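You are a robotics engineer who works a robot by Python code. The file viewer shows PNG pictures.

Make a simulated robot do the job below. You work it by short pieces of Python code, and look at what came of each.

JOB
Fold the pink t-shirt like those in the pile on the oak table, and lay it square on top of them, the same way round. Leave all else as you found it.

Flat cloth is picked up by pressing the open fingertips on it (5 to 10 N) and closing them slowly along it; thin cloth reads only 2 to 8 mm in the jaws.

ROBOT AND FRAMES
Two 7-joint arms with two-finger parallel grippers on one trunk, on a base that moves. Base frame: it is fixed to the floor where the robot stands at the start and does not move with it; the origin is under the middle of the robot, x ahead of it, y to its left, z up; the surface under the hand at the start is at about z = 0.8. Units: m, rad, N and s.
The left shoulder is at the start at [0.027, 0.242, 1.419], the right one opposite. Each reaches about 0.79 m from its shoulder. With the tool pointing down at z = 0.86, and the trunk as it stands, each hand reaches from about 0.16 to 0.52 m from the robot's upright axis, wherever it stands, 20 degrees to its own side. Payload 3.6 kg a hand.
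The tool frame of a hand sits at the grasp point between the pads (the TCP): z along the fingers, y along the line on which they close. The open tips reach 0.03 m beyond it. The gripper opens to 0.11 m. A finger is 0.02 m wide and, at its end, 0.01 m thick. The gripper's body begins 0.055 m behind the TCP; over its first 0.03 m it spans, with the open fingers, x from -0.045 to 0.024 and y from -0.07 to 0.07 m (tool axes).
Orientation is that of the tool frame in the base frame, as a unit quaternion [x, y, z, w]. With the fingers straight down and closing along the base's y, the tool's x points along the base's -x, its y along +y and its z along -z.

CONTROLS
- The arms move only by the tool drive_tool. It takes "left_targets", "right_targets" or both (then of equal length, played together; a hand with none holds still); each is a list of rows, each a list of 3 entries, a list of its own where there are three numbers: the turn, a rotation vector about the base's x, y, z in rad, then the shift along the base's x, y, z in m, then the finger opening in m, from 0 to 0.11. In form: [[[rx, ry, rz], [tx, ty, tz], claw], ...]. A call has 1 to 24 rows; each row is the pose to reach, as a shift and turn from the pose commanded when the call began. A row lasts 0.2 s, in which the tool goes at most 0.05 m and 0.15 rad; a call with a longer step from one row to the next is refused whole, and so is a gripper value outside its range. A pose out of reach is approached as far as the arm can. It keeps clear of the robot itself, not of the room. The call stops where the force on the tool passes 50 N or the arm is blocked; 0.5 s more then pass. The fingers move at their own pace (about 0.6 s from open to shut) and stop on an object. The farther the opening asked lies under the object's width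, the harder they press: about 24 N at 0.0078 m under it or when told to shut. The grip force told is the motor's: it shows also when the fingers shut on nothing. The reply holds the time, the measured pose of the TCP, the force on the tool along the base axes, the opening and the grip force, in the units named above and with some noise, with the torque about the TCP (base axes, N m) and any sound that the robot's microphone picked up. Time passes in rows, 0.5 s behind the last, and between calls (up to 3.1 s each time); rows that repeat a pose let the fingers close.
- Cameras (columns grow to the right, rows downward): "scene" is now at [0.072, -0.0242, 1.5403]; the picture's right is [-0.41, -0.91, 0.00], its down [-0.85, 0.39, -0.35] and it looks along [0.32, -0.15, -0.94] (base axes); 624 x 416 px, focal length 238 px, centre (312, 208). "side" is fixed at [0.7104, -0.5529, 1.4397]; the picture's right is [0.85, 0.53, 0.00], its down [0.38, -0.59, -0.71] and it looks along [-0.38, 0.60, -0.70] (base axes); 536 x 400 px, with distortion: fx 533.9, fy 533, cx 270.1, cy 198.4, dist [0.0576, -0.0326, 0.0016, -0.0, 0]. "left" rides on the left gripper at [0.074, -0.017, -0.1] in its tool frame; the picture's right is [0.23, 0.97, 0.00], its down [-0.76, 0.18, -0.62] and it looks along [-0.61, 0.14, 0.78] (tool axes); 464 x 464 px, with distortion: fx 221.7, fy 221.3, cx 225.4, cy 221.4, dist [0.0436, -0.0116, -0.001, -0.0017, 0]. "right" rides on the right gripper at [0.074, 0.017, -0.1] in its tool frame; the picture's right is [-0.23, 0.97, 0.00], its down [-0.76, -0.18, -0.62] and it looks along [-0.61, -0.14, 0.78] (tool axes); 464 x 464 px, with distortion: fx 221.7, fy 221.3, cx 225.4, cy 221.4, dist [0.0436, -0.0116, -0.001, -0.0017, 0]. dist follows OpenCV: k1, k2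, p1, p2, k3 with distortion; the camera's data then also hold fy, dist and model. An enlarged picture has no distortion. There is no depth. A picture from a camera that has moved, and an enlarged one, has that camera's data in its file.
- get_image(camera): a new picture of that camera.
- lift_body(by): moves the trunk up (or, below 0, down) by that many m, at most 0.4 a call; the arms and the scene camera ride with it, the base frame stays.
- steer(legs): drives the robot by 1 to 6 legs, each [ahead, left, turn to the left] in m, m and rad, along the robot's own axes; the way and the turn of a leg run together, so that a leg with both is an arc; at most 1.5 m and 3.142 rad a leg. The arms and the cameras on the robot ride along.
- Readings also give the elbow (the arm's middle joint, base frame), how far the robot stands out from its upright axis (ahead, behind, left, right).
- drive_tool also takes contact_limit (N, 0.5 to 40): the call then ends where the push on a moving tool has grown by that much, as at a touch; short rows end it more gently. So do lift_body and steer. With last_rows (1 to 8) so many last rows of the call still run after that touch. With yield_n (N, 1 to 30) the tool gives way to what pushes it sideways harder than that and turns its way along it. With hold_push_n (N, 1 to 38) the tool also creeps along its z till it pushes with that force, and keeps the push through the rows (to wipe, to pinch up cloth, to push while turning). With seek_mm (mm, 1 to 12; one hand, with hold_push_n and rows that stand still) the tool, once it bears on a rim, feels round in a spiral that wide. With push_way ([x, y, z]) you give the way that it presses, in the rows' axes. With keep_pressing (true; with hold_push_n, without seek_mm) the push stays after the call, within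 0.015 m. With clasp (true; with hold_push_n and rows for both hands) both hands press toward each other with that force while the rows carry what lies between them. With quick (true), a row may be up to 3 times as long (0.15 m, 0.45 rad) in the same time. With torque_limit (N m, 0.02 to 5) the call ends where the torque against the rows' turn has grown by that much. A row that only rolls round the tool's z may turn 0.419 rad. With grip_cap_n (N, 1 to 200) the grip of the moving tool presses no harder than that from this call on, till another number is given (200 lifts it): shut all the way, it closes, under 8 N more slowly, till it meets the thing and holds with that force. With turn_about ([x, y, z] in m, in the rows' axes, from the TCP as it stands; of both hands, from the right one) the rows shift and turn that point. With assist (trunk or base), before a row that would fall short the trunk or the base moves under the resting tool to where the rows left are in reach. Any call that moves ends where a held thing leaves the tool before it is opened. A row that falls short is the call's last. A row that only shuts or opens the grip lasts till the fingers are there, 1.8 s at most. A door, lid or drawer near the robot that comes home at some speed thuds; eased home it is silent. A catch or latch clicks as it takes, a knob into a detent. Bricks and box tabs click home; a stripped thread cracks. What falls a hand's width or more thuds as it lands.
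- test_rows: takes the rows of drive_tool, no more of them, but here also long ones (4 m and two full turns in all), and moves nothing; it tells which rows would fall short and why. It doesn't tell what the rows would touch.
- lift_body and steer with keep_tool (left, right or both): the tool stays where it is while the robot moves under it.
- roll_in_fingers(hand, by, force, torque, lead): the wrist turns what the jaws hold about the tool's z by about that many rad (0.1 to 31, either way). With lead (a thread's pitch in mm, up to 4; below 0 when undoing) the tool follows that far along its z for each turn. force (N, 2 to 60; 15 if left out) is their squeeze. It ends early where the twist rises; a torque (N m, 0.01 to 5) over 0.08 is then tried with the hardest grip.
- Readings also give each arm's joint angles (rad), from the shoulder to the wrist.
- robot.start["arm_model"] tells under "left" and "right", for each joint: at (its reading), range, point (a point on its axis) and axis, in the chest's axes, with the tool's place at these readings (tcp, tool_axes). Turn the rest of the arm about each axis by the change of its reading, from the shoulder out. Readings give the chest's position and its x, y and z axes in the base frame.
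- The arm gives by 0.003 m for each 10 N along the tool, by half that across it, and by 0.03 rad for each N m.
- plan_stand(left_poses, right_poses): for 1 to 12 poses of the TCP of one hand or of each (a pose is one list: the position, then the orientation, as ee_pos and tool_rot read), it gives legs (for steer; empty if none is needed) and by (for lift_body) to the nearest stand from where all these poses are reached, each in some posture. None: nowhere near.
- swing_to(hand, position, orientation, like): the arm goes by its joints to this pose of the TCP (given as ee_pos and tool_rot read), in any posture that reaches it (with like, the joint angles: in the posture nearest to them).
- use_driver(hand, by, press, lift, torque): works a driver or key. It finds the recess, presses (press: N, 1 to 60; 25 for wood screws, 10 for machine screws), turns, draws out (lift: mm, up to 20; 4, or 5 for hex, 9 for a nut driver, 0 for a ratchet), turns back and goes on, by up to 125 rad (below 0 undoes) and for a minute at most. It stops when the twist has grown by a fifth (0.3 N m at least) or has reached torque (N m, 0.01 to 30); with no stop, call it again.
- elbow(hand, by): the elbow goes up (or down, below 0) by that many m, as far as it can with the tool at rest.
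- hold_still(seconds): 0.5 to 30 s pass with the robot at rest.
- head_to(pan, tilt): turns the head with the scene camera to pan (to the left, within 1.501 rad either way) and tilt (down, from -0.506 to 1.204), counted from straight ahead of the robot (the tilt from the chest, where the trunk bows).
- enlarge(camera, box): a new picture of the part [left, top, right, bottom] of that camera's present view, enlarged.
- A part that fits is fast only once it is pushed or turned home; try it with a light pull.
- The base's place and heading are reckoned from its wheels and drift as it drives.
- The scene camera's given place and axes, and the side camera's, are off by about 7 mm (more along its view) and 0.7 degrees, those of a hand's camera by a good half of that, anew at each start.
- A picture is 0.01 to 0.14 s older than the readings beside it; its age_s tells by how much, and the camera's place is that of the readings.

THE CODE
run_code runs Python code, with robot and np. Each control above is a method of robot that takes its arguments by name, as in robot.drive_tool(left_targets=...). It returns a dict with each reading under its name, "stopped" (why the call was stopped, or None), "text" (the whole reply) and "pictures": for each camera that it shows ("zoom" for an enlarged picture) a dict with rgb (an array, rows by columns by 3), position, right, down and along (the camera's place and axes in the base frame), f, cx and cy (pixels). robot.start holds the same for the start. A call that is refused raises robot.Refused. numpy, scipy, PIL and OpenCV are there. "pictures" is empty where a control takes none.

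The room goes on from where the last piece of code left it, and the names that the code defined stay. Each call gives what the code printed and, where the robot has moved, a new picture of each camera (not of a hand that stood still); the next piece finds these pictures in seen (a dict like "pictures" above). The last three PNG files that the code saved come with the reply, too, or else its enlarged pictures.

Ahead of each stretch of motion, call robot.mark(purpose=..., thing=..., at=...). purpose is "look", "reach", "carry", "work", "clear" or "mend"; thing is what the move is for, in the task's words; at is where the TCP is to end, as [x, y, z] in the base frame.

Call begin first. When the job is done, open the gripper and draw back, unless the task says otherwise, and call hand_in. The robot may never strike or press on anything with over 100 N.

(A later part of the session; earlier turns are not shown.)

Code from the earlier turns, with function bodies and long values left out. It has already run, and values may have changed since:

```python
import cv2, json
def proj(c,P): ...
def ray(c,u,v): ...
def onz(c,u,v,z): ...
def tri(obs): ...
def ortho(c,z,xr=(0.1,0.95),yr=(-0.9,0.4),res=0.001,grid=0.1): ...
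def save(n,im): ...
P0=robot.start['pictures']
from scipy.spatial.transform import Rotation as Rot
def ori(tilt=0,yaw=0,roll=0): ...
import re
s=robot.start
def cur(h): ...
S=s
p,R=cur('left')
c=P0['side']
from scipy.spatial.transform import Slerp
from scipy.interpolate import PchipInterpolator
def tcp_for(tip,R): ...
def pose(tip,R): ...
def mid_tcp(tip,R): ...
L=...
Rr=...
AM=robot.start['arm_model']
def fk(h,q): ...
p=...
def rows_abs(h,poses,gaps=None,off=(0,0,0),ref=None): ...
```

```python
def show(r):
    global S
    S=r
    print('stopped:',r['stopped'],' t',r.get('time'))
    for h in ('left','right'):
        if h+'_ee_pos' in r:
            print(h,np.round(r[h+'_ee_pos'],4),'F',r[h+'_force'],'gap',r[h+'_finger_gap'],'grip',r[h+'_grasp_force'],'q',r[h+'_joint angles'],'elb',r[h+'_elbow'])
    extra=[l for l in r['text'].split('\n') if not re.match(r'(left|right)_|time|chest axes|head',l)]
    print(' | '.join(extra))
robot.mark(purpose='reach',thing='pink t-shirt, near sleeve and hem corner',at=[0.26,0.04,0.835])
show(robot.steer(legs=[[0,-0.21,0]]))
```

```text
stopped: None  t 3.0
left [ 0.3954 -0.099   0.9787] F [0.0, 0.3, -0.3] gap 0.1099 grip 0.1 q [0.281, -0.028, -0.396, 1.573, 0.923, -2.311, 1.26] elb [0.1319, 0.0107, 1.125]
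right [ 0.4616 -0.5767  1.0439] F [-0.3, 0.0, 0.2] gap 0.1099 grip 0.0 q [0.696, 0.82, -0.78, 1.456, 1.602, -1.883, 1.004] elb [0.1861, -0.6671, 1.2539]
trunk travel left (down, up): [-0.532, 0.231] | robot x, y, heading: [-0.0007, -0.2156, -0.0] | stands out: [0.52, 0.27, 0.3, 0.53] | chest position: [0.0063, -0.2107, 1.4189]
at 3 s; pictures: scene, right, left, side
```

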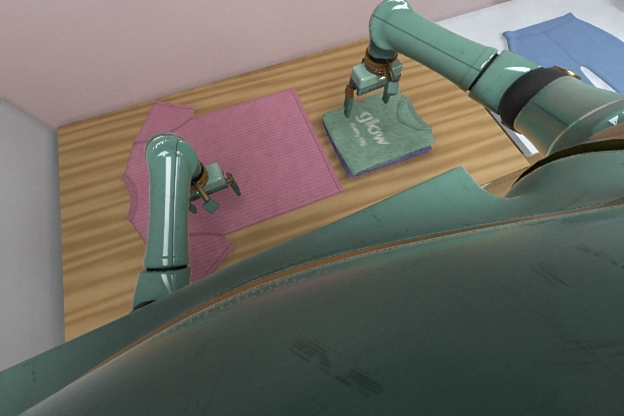

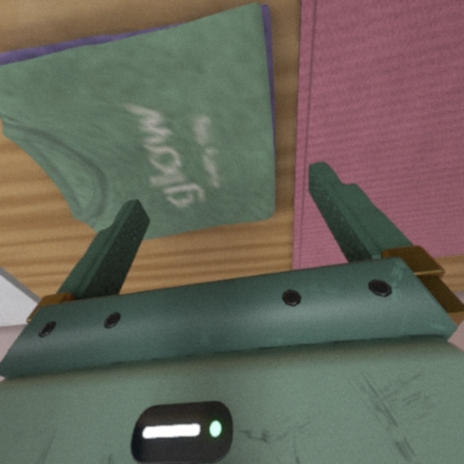

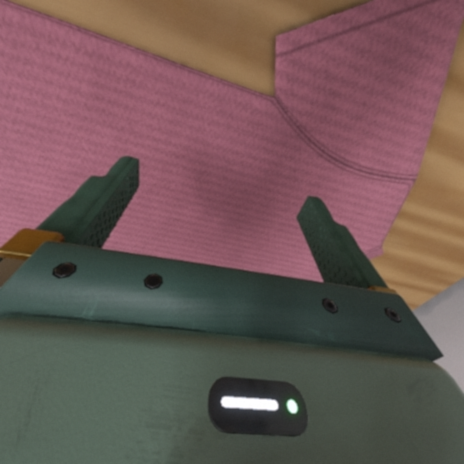

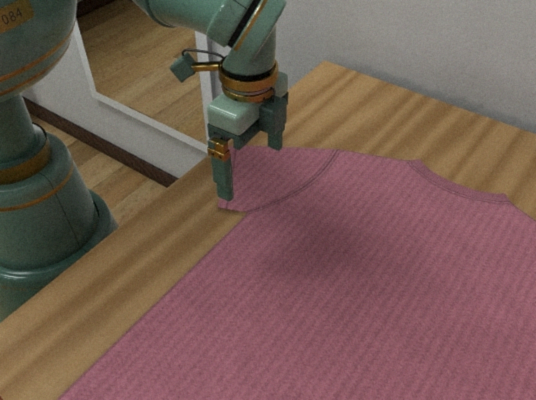

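```python
from scipy.interpolate import CubicSpline
from scipy.spatial.transform import RotationSpline
def build(ways,vmax=0.04,wmax=0.13,ease=0.25,nmin=2):
    """ways: {hand:[(tcp,Rot,gap),...]} equal lengths; returns {hand:[(tcp,Rot,gap)...]} sampled"""
    W={h:[(cur(h)[0],cur(h)[1],GAP[h])]+list(w) for h,w in ways.items()}
    n=len(next(iter(W.values())))
    seg=np.array([max(max(np.linalg.norm(np.array(w[i+1][0])-w[i][0])/vmax,(w[i+1][1]*w[i][1].inv()).magnitude()/wmax,1e-3) for w in W.values()) for i in range(n-1)])
    t=np.r_[0,np.cumsum(seg)]
    F={h:(PchipInterpolator(t,np.array([x[0] for x in w])),Slerp(t,Rot.concatenate([x[1] for x in w])),[x[2] for x in w]) for h,w in W.items()}
    N=max(nmin,int(np.ceil(t[-1])))
    while True:
        m=(np.arange(N)+0.5)/N
        v=np.minimum(1,np.minimum(m,1-m)/ease+0.3) if ease else np.ones(N)
        s=np.minimum(np.cumsum(v)/v.sum()*t[-1],t[-1])
        out={h:[(f[0](x),f[1](x),float(np.interp(x,t,f[2]))) for x in s] for h,f in F.items()}
        ok=True
        for h,o in out.items():
            q=[W[h][0]]+o
            for a_,b_ in zip(q,q[1:]):
                if np.linalg.norm(b_[0]-a_[0])>vmax*1.1 or (b_[1]*a_[1].inv()).magnitude()>wmax*1.1: ok=False
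        if ok: return out
        N+=1
def torows(h,seq):
    p,R=cur(h)
    return [[list(map(float,(q[1]*R.inv()).as_rotvec())),list(map(float,q[0]-p)),float(np.clip(q[2],0,0.11))] for q in seq]
def go(ways,test=False,vmax=0.04,wmax=0.13,ease=0.25,nmin=2,force=False,**kw):
    o=build(ways,vmax,wmax,ease,nmin); N=len(next(iter(o.values())))
    if not force:
        idx=np.unique(np.linspace(0,N-1,min(N,24)).round().astype(int))
        t=robot.test_rows(**{h+'_targets':torows(h,[s[i] for i in idx]) for h,s in o.items()})['text']
        print(N,'rows:',t[:700])
        if test or 'short' in t: return None
    k=int(np.ceil(N/24)); 
    for ch in np.array_split(np.arange(N),k):
        r=robot.drive_tool(**{h+'_targets':torows(h,[s[i] for i in ch]) for h,s in o.items()},**kw)
        global S; S=r
        for h,s in o.items(): GAP[h]=s[ch[-1]][2]
        if r['stopped']: break
    show(r); return r
GAP={'left':0.11,'right':0.11}
def W(tip,R,g): return (tcp_for(tip,R),R,g)
def M(tip,R,g): return (mid_tcp(tip,R),R,g)
print(onz(seen['left'],276,35,0.802),onz(seen['left'],275,96,0.802),onz(seen['left'],416,179,0.802))
robot.mark(purpose='reach',thing='pink t-shirt, near sleeve and hem corner',at=list(tcp_for([0.262,0.042,0.802],ori(25,30))))
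r=go({'left':[W([0.29,0.01,0.89],ori(18,22),0.06),W([0.262,0.042,0.835],ori(25,30),0.05)],
      'right':[W([0.375,-0.46,0.91],ori(18,-2),0.06),W([0.352,-0.437,0.835],ori(25,-2.5),0.05)]})
```

```text
[ 0.30601376 -0.06991284  0.802     ] [ 0.35265641 -0.05224979  0.802     ] [0.40332628 0.17084241 0.802     ]
8 rows: every row is in reach
stopped: None  t 5.5
left [0.2581 0.04   0.8661] F [0.0, -0.1, 0.0] gap 0.0496 grip 0.1 q [-0.333, 0.372, -0.452, 1.819, 0.127, -1.34, 1.553] elb [-0.0521, 0.1321, 1.1331]
right [ 0.3481 -0.4368  0.8664] F [0.4, 0.0, 0.2] gap 0.05 grip 0.1 q [0.155, 0.634, -0.942, 1.648, 0.415, -1.152, 1.372] elb [0.08, -0.6179, 1.158]
left joints allow a turn about the tool's z of: [6.109, -1.222] | right joints allow a turn about the tool's z of: [2.618, -5.585] | trunk travel left (down, up): [-0.532, 0.231] | robot x, y, heading: [-0.0007, -0.2153, -0.0] | stands out: [0.37, 0.27, 0.41, 0.49] | chest position: [0.0059, -0.2111, 1.4195]
at 6 s; pictures: scene, right, left, side
```

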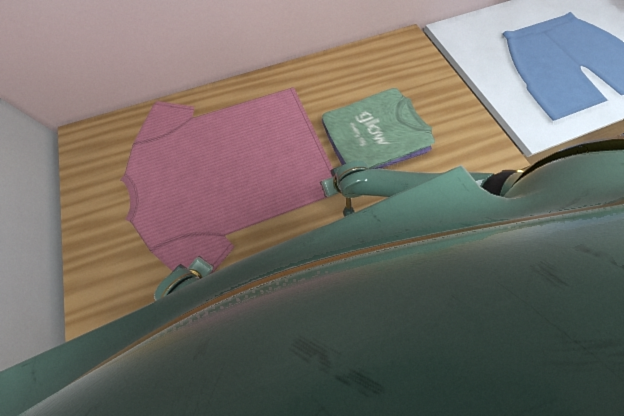

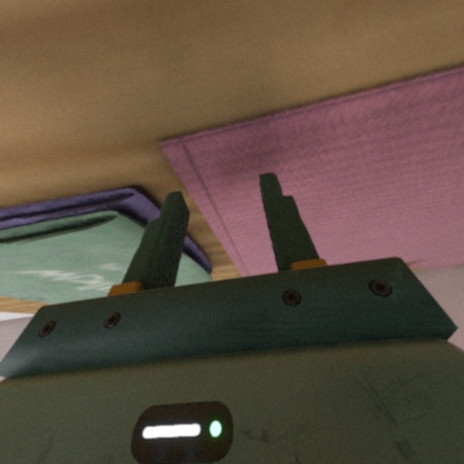

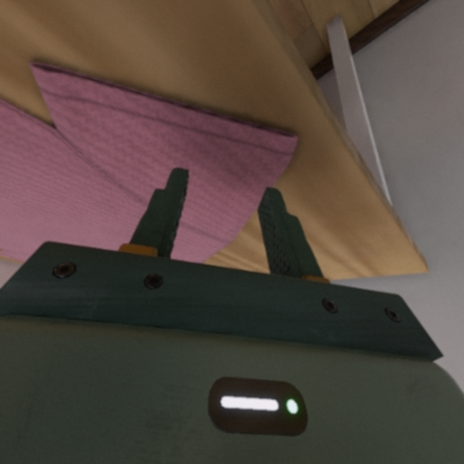

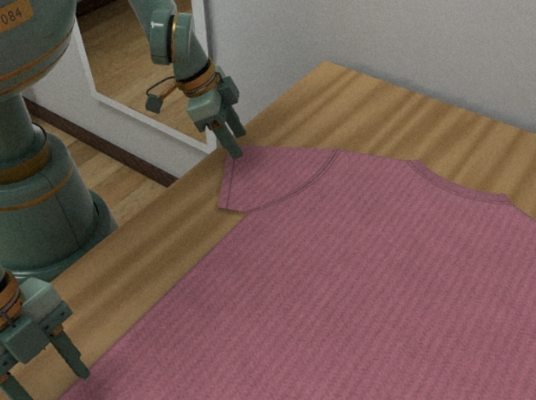

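```python
for n,uv in dict(up=(298,138),lo=(31,65)).items(): print('L',n,onz(seen['left'],*uv,0.803).round(4))
for n,uv in dict(c=(161,143),e=(460,69)).items(): print('R',n,onz(seen['right'],*uv,0.803).round(4))
def tips(h,S_=None):
    p,R=cur(h); M_=R.as_matrix(); g=S[h+'_finger_gap']
    return [p+M_@np.array([sx*0.01,sy*(g/2+k),0.03]) for sy in(-1,1) for sx,k in ((1,0),(1,0.01),(-1,0.01),(-1,0))]
def draw(c,pts,col=(255,255,0),sc=2):
    im=cv2.resize(c['rgb'],None,fx=sc,fy=sc,interpolation=cv2.INTER_CUBIC)
    for q in proj(c,np.array(pts)): cv2.circle(im,(int((q[0]+.5)*sc),int((q[1]+.5)*sc)),2,col,-1)
    return im
ims=[]
for h in ('left','right'):
    t=tips(h); ims.append(draw(seen[h],t+[x-[0,0,0.033] for x in t])[:600])
save('a.png',np.hstack(ims))
Z0=robot.enlarge(camera='scene',box=[110,75,450,290])['pictures']['zoom']
save('b.png',ortho(Z0,0.802,xr=(0.15,1.05),yr=(-0.95,0.3)))
save('c.png',draw(seen['side'],tips('left')+tips('right')))
```

```text
L up [0.2282 0.0704 0.803 ]
L lo [ 0.3057 -0.0684  0.803 ]
R c [ 0.3396 -0.4746  0.803 ]
R e [ 0.3486 -0.2931  0.803 ]
at 6 s; pictures: a.png, b.png, c.png
```

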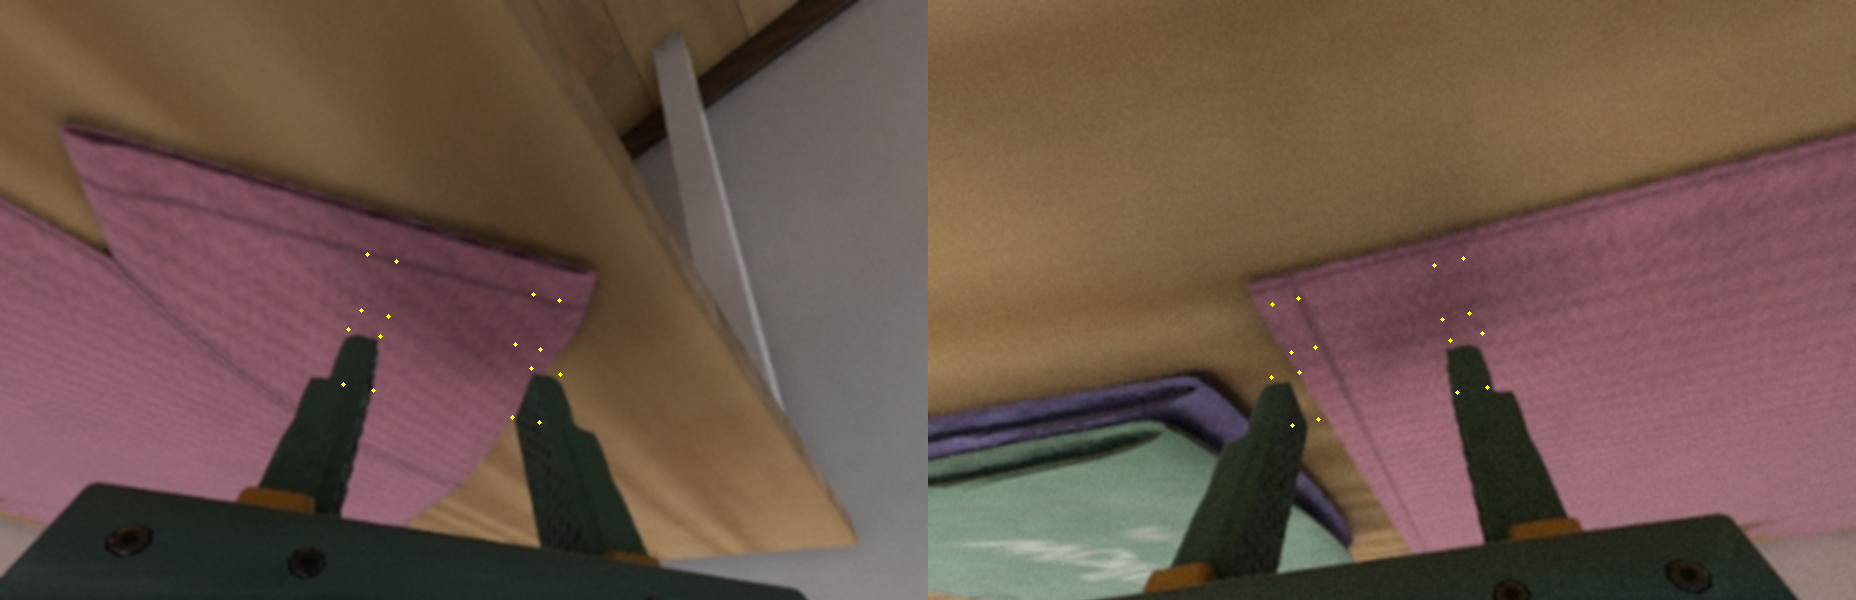

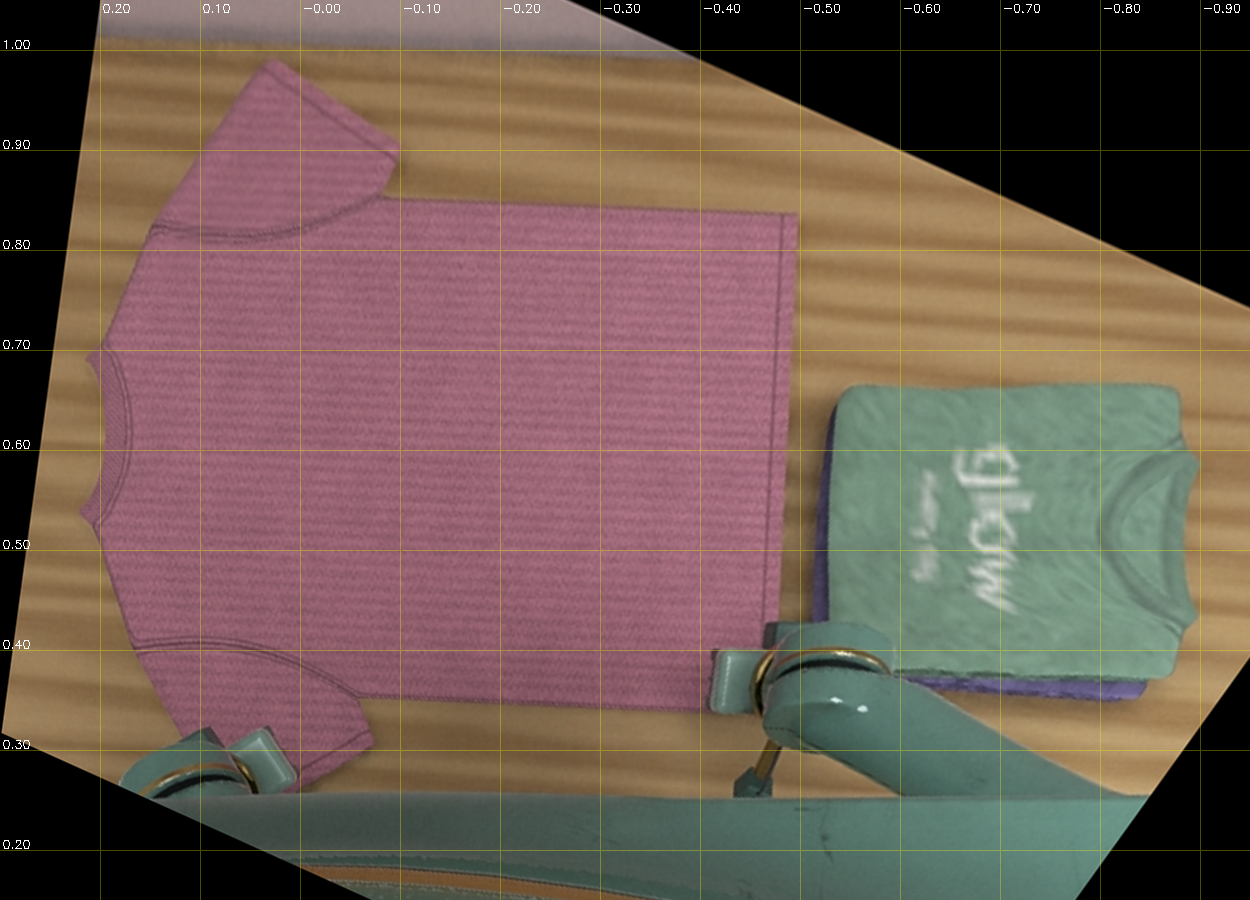

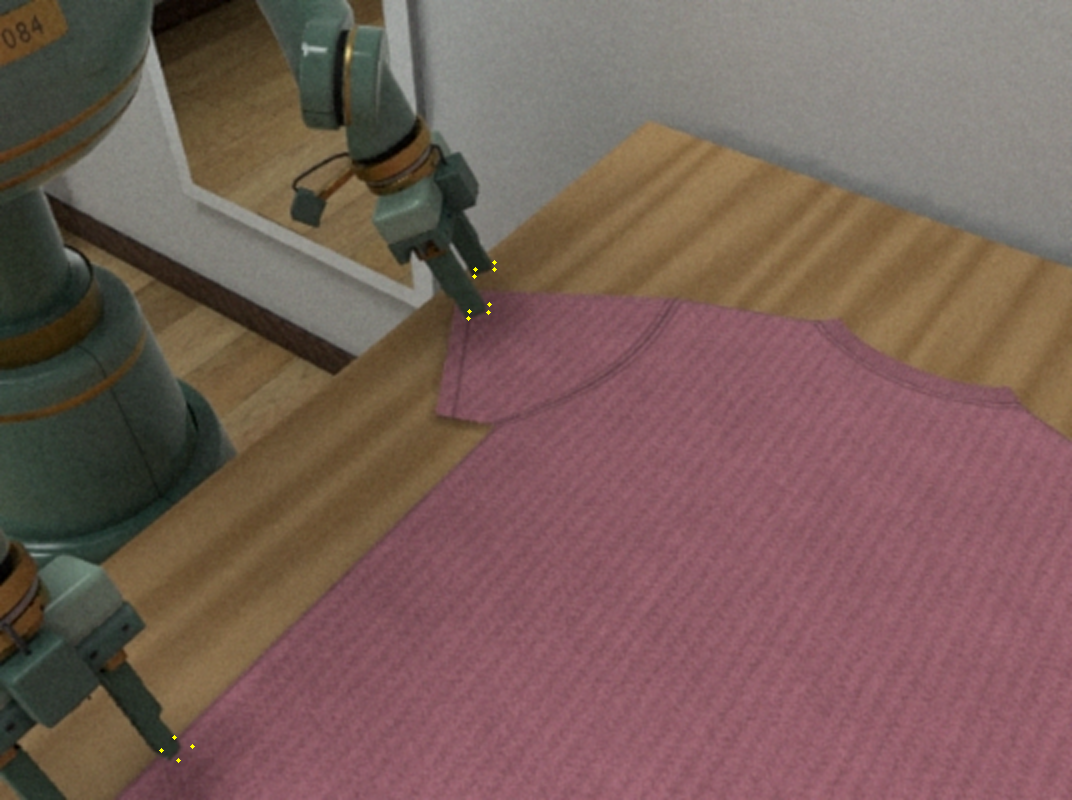

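```python
r=go({'left':[W([0.262,0.041,0.808],ori(25,30),0.05)],'right':[W([0.355,-0.434,0.808],ori(25,-2.5),0.05)]},vmax=0.012)
still=lambda g,n:[[[0,0,0],[0,0,0],g]]*n
show(robot.drive_tool(left_targets=still(0.05,6),right_targets=still(0.05,6),hold_push_n=7,push_way=[0,0,-1]))
for h in('left','right'): print(h,min(t[2] for t in tips(h)))
```

```text
3 rows: every row is in reach
stopped: None  t 6.8
left [0.2597 0.0389 0.8397] F [-0.2, 0.2, -0.3] gap 0.0496 grip 0.0 q [-0.297, 0.344, -0.473, 1.698, 0.068, -1.265, 1.564] elb [-0.0431, 0.123, 1.1279]
right [ 0.3517 -0.4337  0.8391] F [-0.2, 0.1, 0.1] gap 0.05 grip 0.1 q [0.169, 0.576, -0.96, 1.517, 0.363, -1.058, 1.344] elb [0.0849, -0.6031, 1.1498]
left joints allow a turn about the tool's z of: [6.109, -1.396] | right joints allow a turn about the tool's z of: [2.443, -5.585] | trunk travel left (down, up): [-0.532, 0.231] | robot x, y, heading: [-0.0007, -0.2153, -0.0] | stands out: [0.37, 0.27, 0.4, 0.47] | chest position: [0.0058, -0.2111, 1.4195]
stopped: None  t 8.1
left [0.2591 0.0393 0.833 ] F [-0.8, 1.4, 6.5] gap 0.0496 grip 0.1 q [-0.29, 0.339, -0.478, 1.665, 0.051, -1.236, 1.567] elb [-0.041, 0.1222, 1.1271]
right [ 0.3517 -0.4338  0.8353] F [-0.3, -0.2, 6.0] gap 0.05 grip 0.1 q [0.171, 0.567, -0.962, 1.496, 0.351, -1.044, 1.34] elb [0.0851, -0.6, 1.1488]
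left joints allow a turn about the tool's z of: [6.109, -1.222] | right joints allow a turn about the tool's z of: [2.443, -5.585] | trunk travel left (down, up): [-0.532, 0.231] | robot x, y, heading: [-0.0007, -0.2153, -0.0] | stands out: [0.37, 0.27, 0.4, 0.47] | chest position: [0.0052, -0.2111, 1.4194]
left 0.8014178628899261
right 0.8037218812829967
at 8 s; pictures: scene, right, left, side
```

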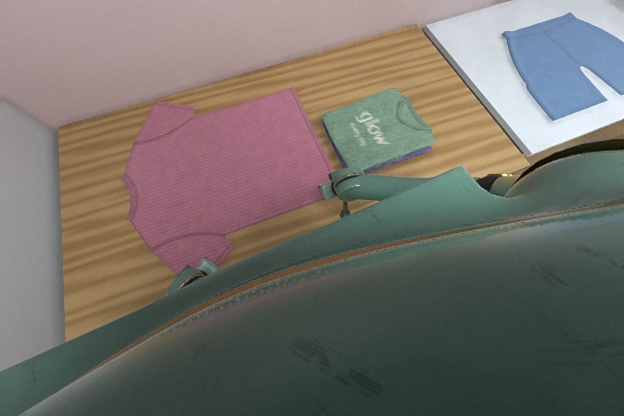

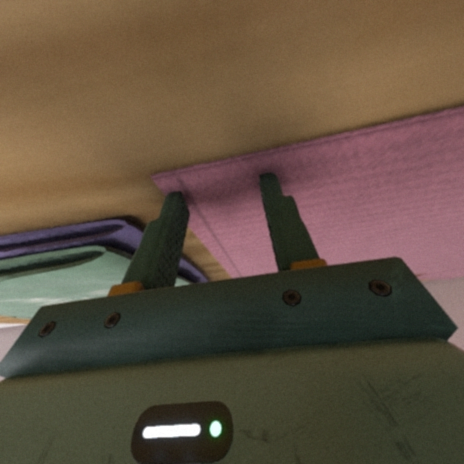

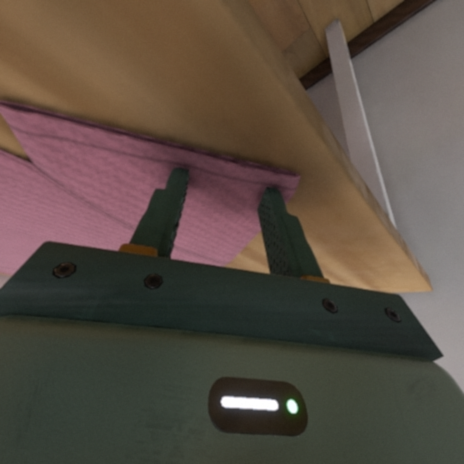

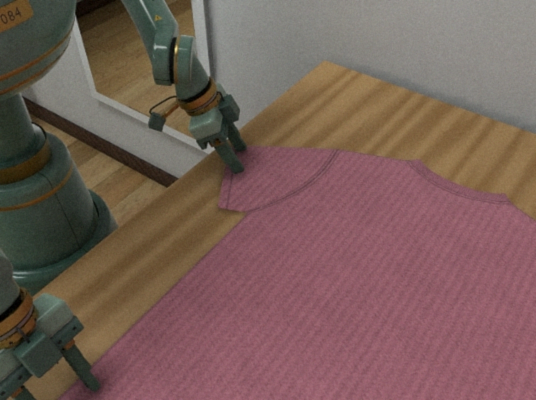

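```python
def closerows(g0,shift,n=9,extra=2):
    gs=np.linspace(g0,0,n+1)[1:]
    rows=[[[0,0,0],list(map(float,np.array(shift)*(g0-max(g,0.005))/2)),float(g)] for g in gs]
    return rows+[rows[-1]]*extra
show(robot.drive_tool(left_targets=closerows(0.05,[0,0,0]),right_targets=closerows(0.05,[0.04,0.9,0]),hold_push_n=7,push_way=[0,0,-1]))
GAP={'left':0,'right':0}
save('a.png',robot.enlarge(camera='left',box=[120,100,330,310])['pictures']['zoom']['rgb'])
save('b.png',robot.enlarge(camera='right',box=[120,100,330,310])['pictures']['zoom']['rgb'])
```

```text
stopped: None  t 16.0
left [0.26   0.0382 0.8326] F [-0.8, -1.1, 9.3] gap 0.0056 grip 3.1 q [-0.29, 0.335, -0.475, 1.663, 0.047, -1.232, 1.56] elb [-0.041, 0.1198, 1.126]
right [ 0.353  -0.4143  0.8352] F [0.6, -1.0, 5.9] gap 0.0056 grip 2.7 q [0.168, 0.517, -0.955, 1.487, 0.323, -1.075, 1.354] elb [0.0858, -0.5859, 1.142]
left joints allow a turn about the tool's z of: [6.109, -1.222] | right joints allow a turn about the tool's z of: [2.269, -5.585] | trunk travel left (down, up): [-0.532, 0.231] | robot x, y, heading: [-0.0007, -0.2153, -0.0] | stands out: [0.37, 0.27, 0.4, 0.45] | chest position: [0.0056, -0.2117, 1.4193]
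at 16 s; pictures: scene, right, left, side, a.png, b.png
```

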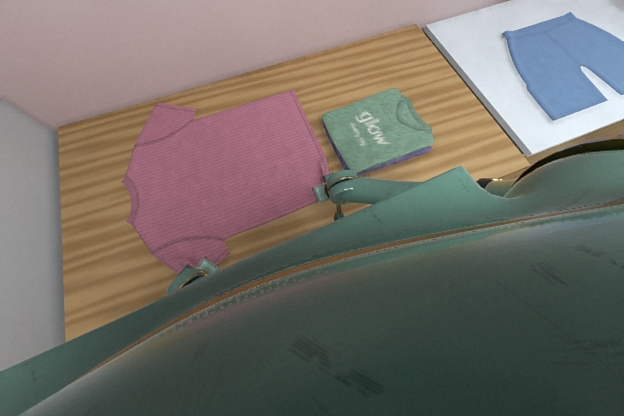

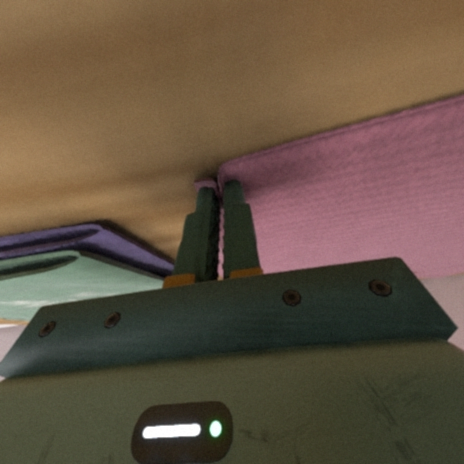

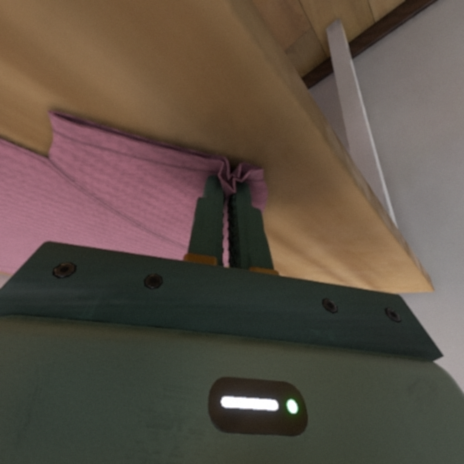

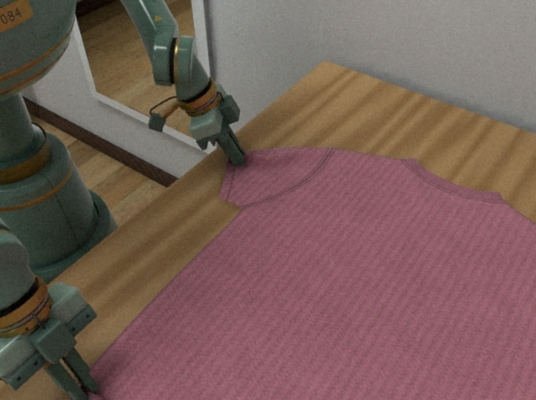

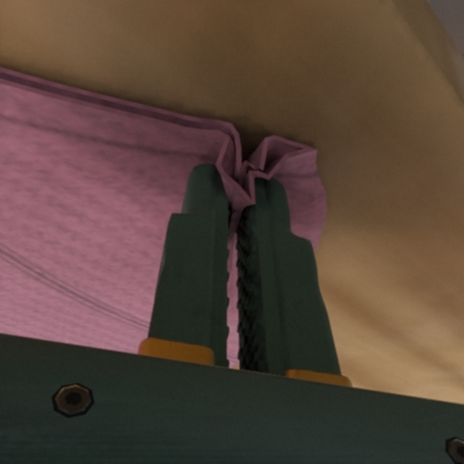

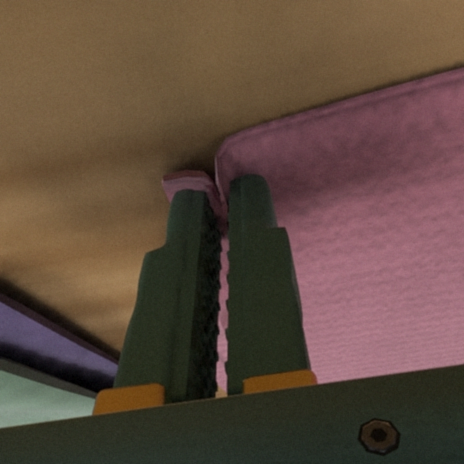

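```python
robot.mark(purpose='work',thing='pink t-shirt: draw it nearer',at=list(tcp_for([0.095,0.035,0.825],ori(25,32))))
r=go({'left':[W([0.258,0.040,0.815],ori(25,30),0)],'right':[W([0.351,-0.414,0.815],ori(25,-2.5),0)]},vmax=0.008)
if min(S['left_grasp_force'],S['right_grasp_force'])>10 and min(S['left_finger_gap'],S['right_finger_gap'])>0.001:
    r=go({'left':[W([0.20,0.038,0.823],ori(25,31),0),W([0.095,0.036,0.825],ori(25,32),0)],'right':[W([0.298,-0.414,0.823],ori(25,-1.5),0),W([0.203,-0.414,0.825],ori(25,0),0)]},vmax=0.018)
```

```text
2 rows: every row is in reach
stopped: None  t 17.2
left [0.254  0.039  0.8441] F [0.2, -0.2, -0.1] gap 0.0052 grip 2.3 q [-0.323, 0.351, -0.463, 1.73, 0.075, -1.26, 1.546] elb [-0.05, 0.126, 1.13]
right [ 0.3468 -0.414   0.8435] F [0.3, 0.5, -0.1] gap 0.0037 grip 24.4 q [0.15, 0.538, -0.944, 1.545, 0.347, -1.115, 1.361] elb [0.081, -0.5919, 1.1438]
left joints allow a turn about the tool's z of: [6.109, -1.222] | right joints allow a turn about the tool's z of: [2.269, -5.585] | trunk travel left (down, up): [-0.532, 0.231] | robot x, y, heading: [-0.0007, -0.2153, -0.0] | stands out: [0.37, 0.27, 0.41, 0.46] | chest position: [0.0061, -0.2111, 1.4193]
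at 17 s; pictures: scene, right, left, side
```

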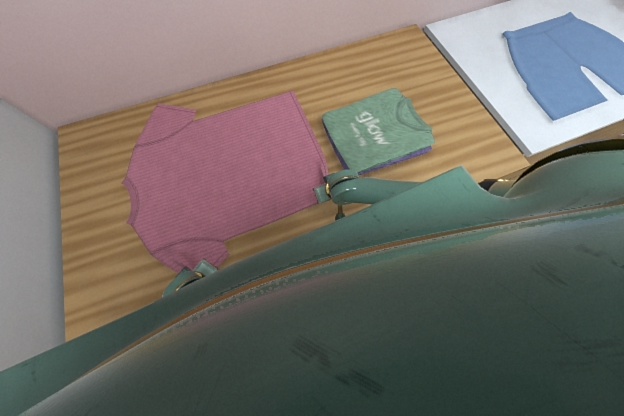

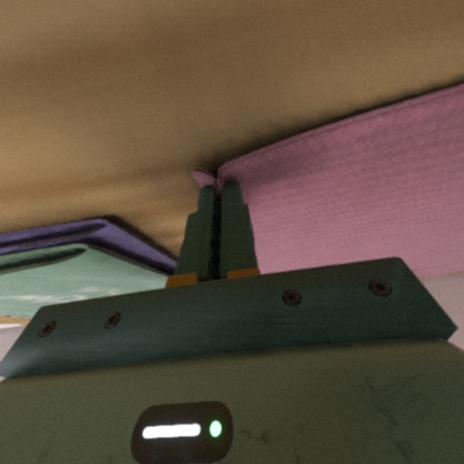

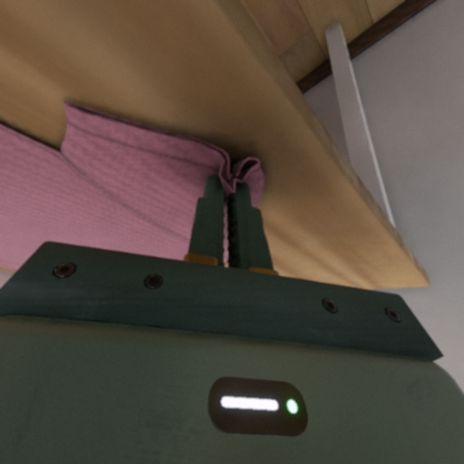

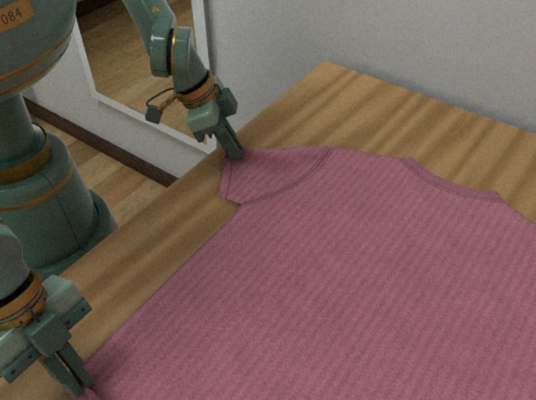

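```python
r=go({'left':[W([0.20,0.038,0.822],ori(25,31),0),W([0.095,0.036,0.825],ori(25,32),0)],'right':[W([0.298,-0.414,0.822],ori(25,-1.5),0),W([0.203,-0.414,0.825],ori(25,0),0)]},vmax=0.018)
Z=robot.enlarge(camera='scene',box=[110,95,450,320])['pictures']['zoom']
save('a.png',ortho(Z,0.802,xr=(0.1,0.95),yr=(-0.6,0.3)))
save('b.png',ortho(robot.get_image(camera='side')['pictures']['side'],0.802,xr=(0.1,0.95),yr=(-0.6,0.3)))
```

```text
10 rows: every row is in reach
stopped: None  t 19.9
left [0.0919 0.034  0.856 ] F [0.3, -0.1, -0.1] gap 0.0037 grip 23.7 q [-0.761, 0.405, -0.487, 1.922, -0.279, -1.14, 1.796] elb [-0.1619, 0.14, 1.1931]
right [ 0.1992 -0.4133  0.8566] F [0.1, 0.2, 0.1] gap 0.0037 grip 23.7 q [-0.209, 0.682, -0.962, 1.876, 0.061, -1.176, 1.564] elb [-0.015, -0.631, 1.1641]
left joints allow a turn about the tool's z of: [6.283, -1.92] | right joints allow a turn about the tool's z of: [2.793, -5.76] | trunk travel left (down, up): [-0.532, 0.231] | robot x, y, heading: [-0.0007, -0.2153, -0.0] | stands out: [0.25, 0.27, 0.42, 0.5] | chest position: [0.006, -0.2111, 1.419]
at 20 s; pictures: scene, right, left, side, a.png, b.png
```

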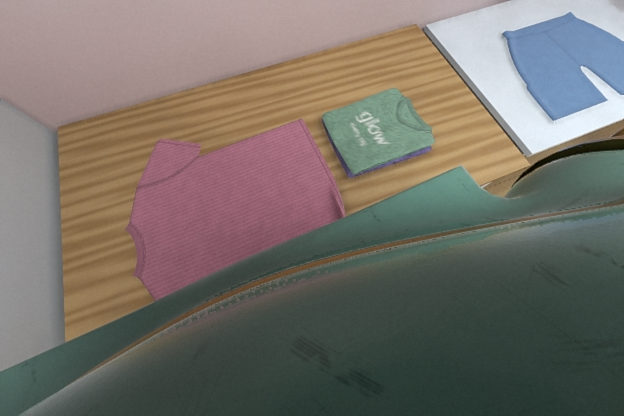

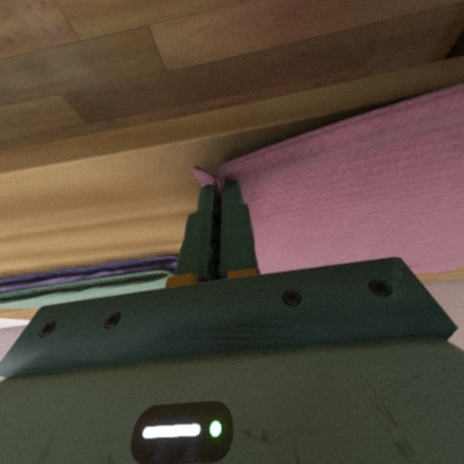

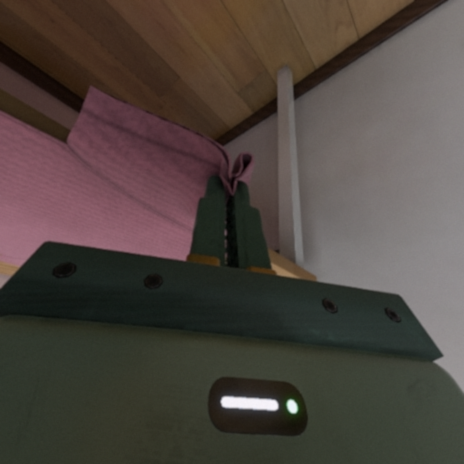

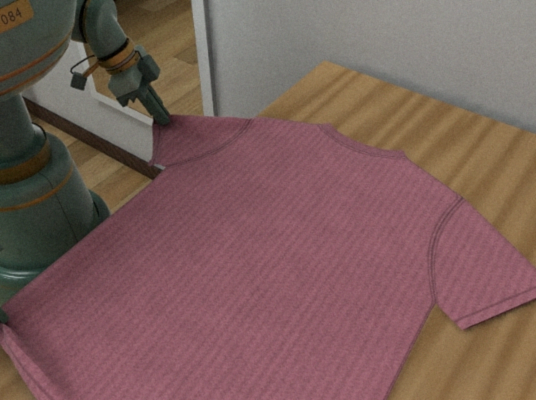

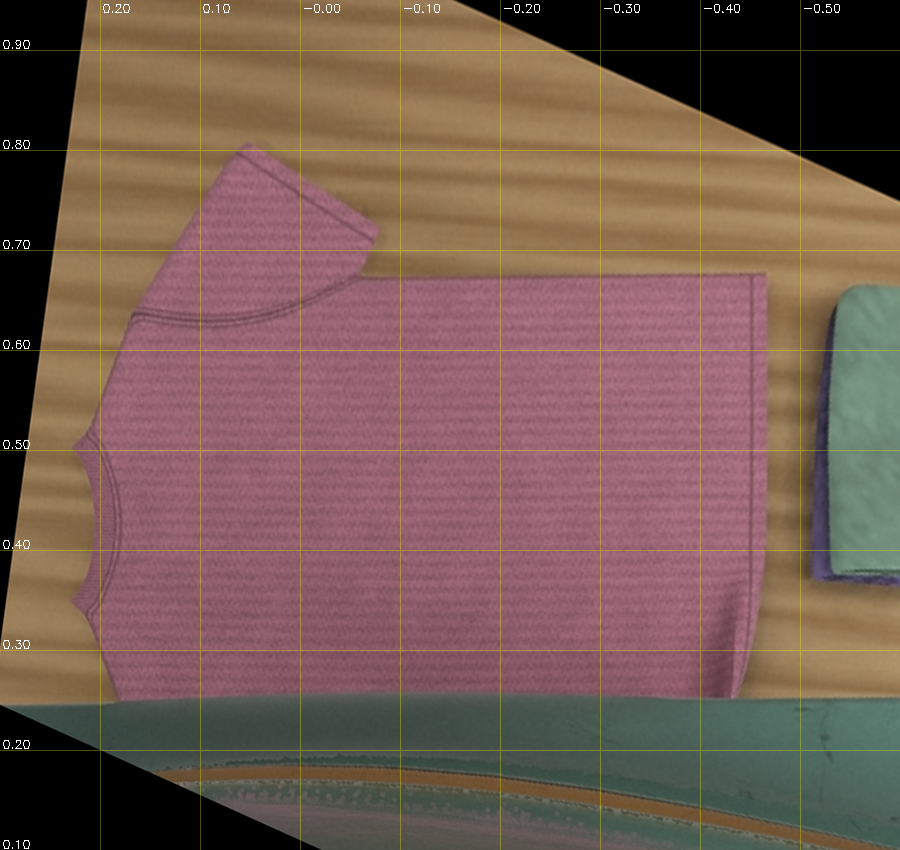

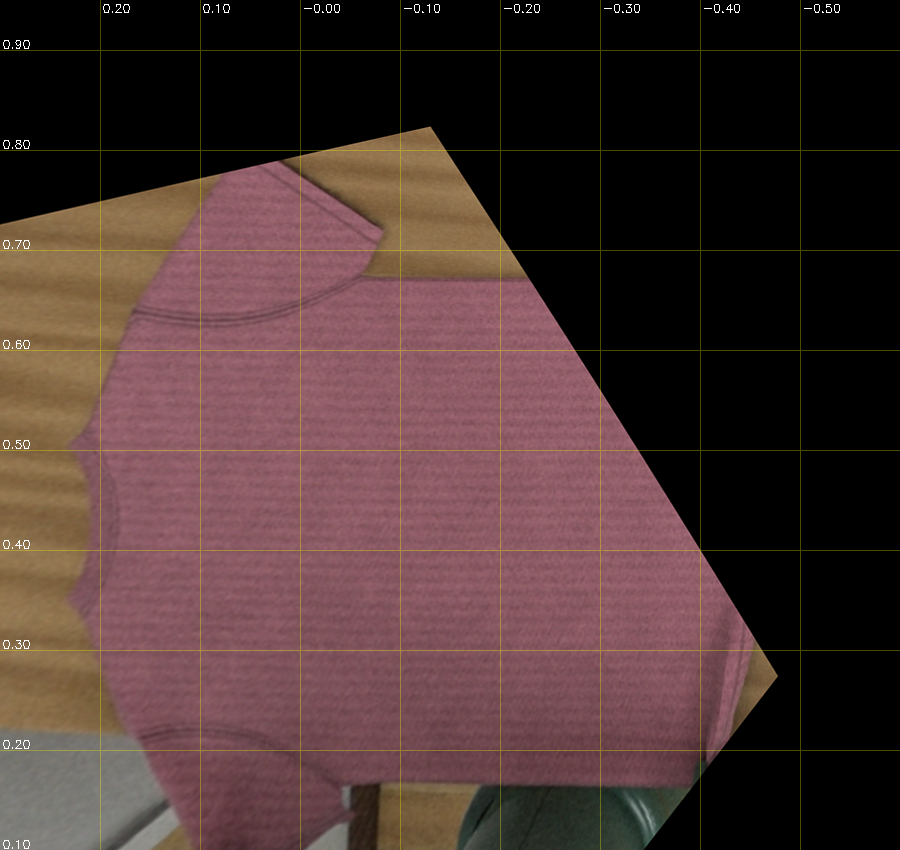

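```python
def arcL(th):
    f=(th-7)/(173-7); t=np.radians(th)
    r=0.2-0.012*f
    return W([0.294-r*np.cos(t),0.036,0.803+0.86*r*np.sin(t)+0.004],ori(25-52*f,32-62*f),0)
def arcR(th):
    f=(th-7)/(173-7); t=np.radians(th)
    r=0.091-0.010*f
    return W([0.294-r*np.cos(t),-0.414,0.803+0.82*r*np.sin(t)+0.012],ori(25-65*f,0),0)
def Wm(w):  # same pose, but referred to the middle of the fingertip's end so the path has no jump at zero tilt
    return w
def smooth_tip(tip,tilt,yaw,g):
    R=ori(tilt,yaw); M_=R.as_matrix()
    s=np.clip(tilt/25,-1,1)
    return (np.array(tip)-0.03*M_[:,2]-0.01*s*M_[:,0],R,g)
def arcL(th):
    f=(th-7)/166; t=np.radians(th); r=0.2-0.012*f
    return smooth_tip([0.294-r*np.cos(t),0.036,0.807+0.86*r*np.sin(t)],25-52*f,32-62*f,0)
def arcR(th):
    f=(th-7)/166; t=np.radians(th); r=0.091-0.006*f
    return smooth_tip([0.294-r*np.cos(t),-0.414,0.815+0.82*r*np.sin(t)],25-65*f,0,0)
ths=[25,45,65,85,105,125]
robot.mark(purpose='work',thing='pink t-shirt: fold the near side in',at=list(arcL(173)[0]))
r=go({'left':[arcL(t) for t in ths],'right':[arcR(t) for t in ths]},vmax=0.024)
```

```text
18 rows: every row is in reach
stopped: None  t 24.2
left [0.4057 0.0354 0.9727] F [-0.2, 0.1, 0.0] gap 0.0037 grip 24.5 q [0.428, 0.314, -0.435, 1.422, 1.393, -2.419, 1.073] elb [0.1689, 0.1161, 1.153]
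right [ 0.3466 -0.4137  0.9049] F [-0.2, 0.1, 0.2] gap 0.0033 grip 23.8 q [0.471, 0.401, -0.826, 1.292, 1.511, -2.073, 1.281] elb [0.1741, -0.5549, 1.1608]
left joints allow a turn about the tool's z of: [4.014, -2.443] | right joints allow a turn about the tool's z of: [1.745, -4.189] | trunk travel left (down, up): [-0.532, 0.231] | robot x, y, heading: [-0.0007, -0.2153, -0.0] | stands out: [0.5, 0.27, 0.4, 0.42] | chest position: [0.0063, -0.2111, 1.4188]
at 24 s; pictures: scene, right, left, side
```

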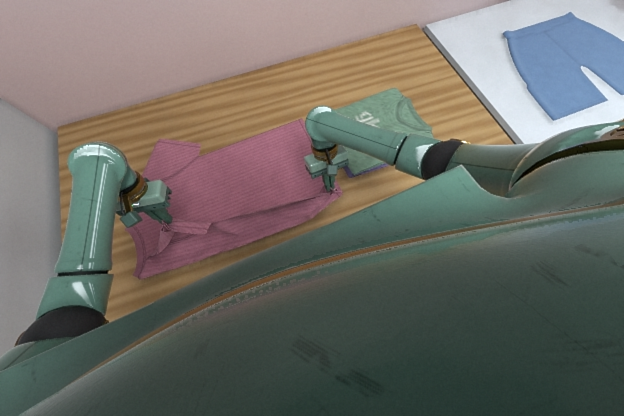

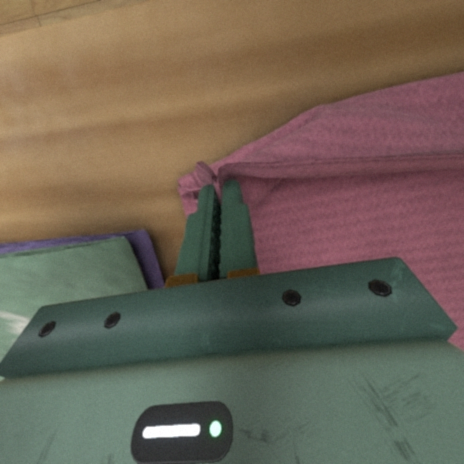

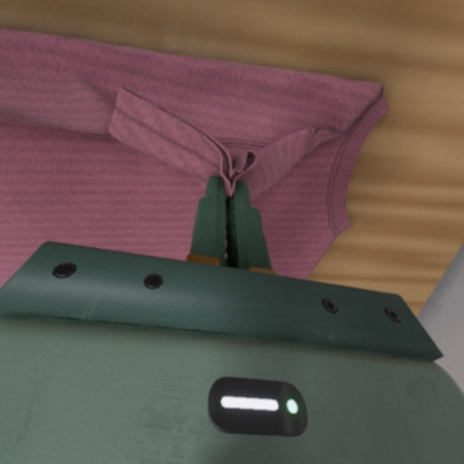

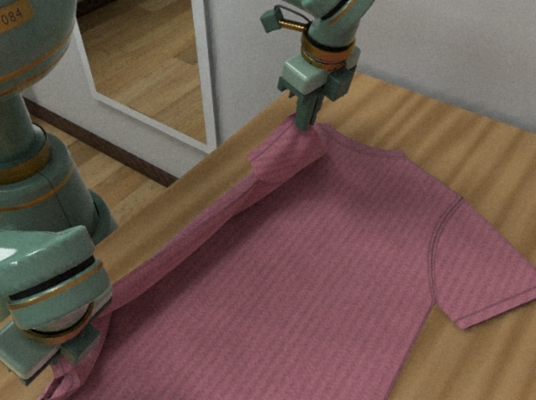

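```python
show(robot.lift_body(by=-0.2,keep_tool='both'))
def maps(z=0.808,xr=(0.15,0.9),yr=(-0.6,0.3),cams=('scene','side','left'),res=0.001):
    out={}
    for n,c in zip('abc',cams):
        out[c]=robot.get_image(camera=c)['pictures'][c]
        cam=out[c]
        if c=='scene':
            q=proj(cam,np.array([[x,y,z] for x in xr for y in yr]))
            box=[int(max(0,q[:,0].min())),int(max(0,q[:,1].min())),int(min(624,q[:,0].max())),int(min(416,q[:,1].max()))]
            cam=robot.enlarge(camera='scene',box=box)['pictures']['zoom']; out['zoom']=cam
        save(n+'.png',ortho(cam,z,xr=xr,yr=yr,res=res,grid=0.05))
    return out
m=maps()
```

```text
stopped: None  t 28.0
left [0.4057 0.0365 0.9723] F [-0.4, -0.1, -0.2] gap 0.0037 grip 24.4 q [1.035, 0.798, -0.922, 1.946, 2.482, -2.681, 1.918] elb [0.257, 0.238, 1.089]
right [ 0.3477 -0.4139  0.9046] F [0.2, 0.6, -0.2] gap 0.0033 grip 24.0 q [0.901, 0.752, -1.038, 1.974, 2.313, -2.44, 2.049] elb [0.246, -0.647, 1.0539]
trunk travel left (down, up): [-0.332, 0.431] | robot x, y, heading: [-0.0007, -0.2153, -0.0] | stands out: [0.51, 0.27, 0.52, 0.51] | chest position: [0.0428, -0.2108, 1.2196]
at 29 s; pictures: scene, side, a.png, b.png, c.png
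```

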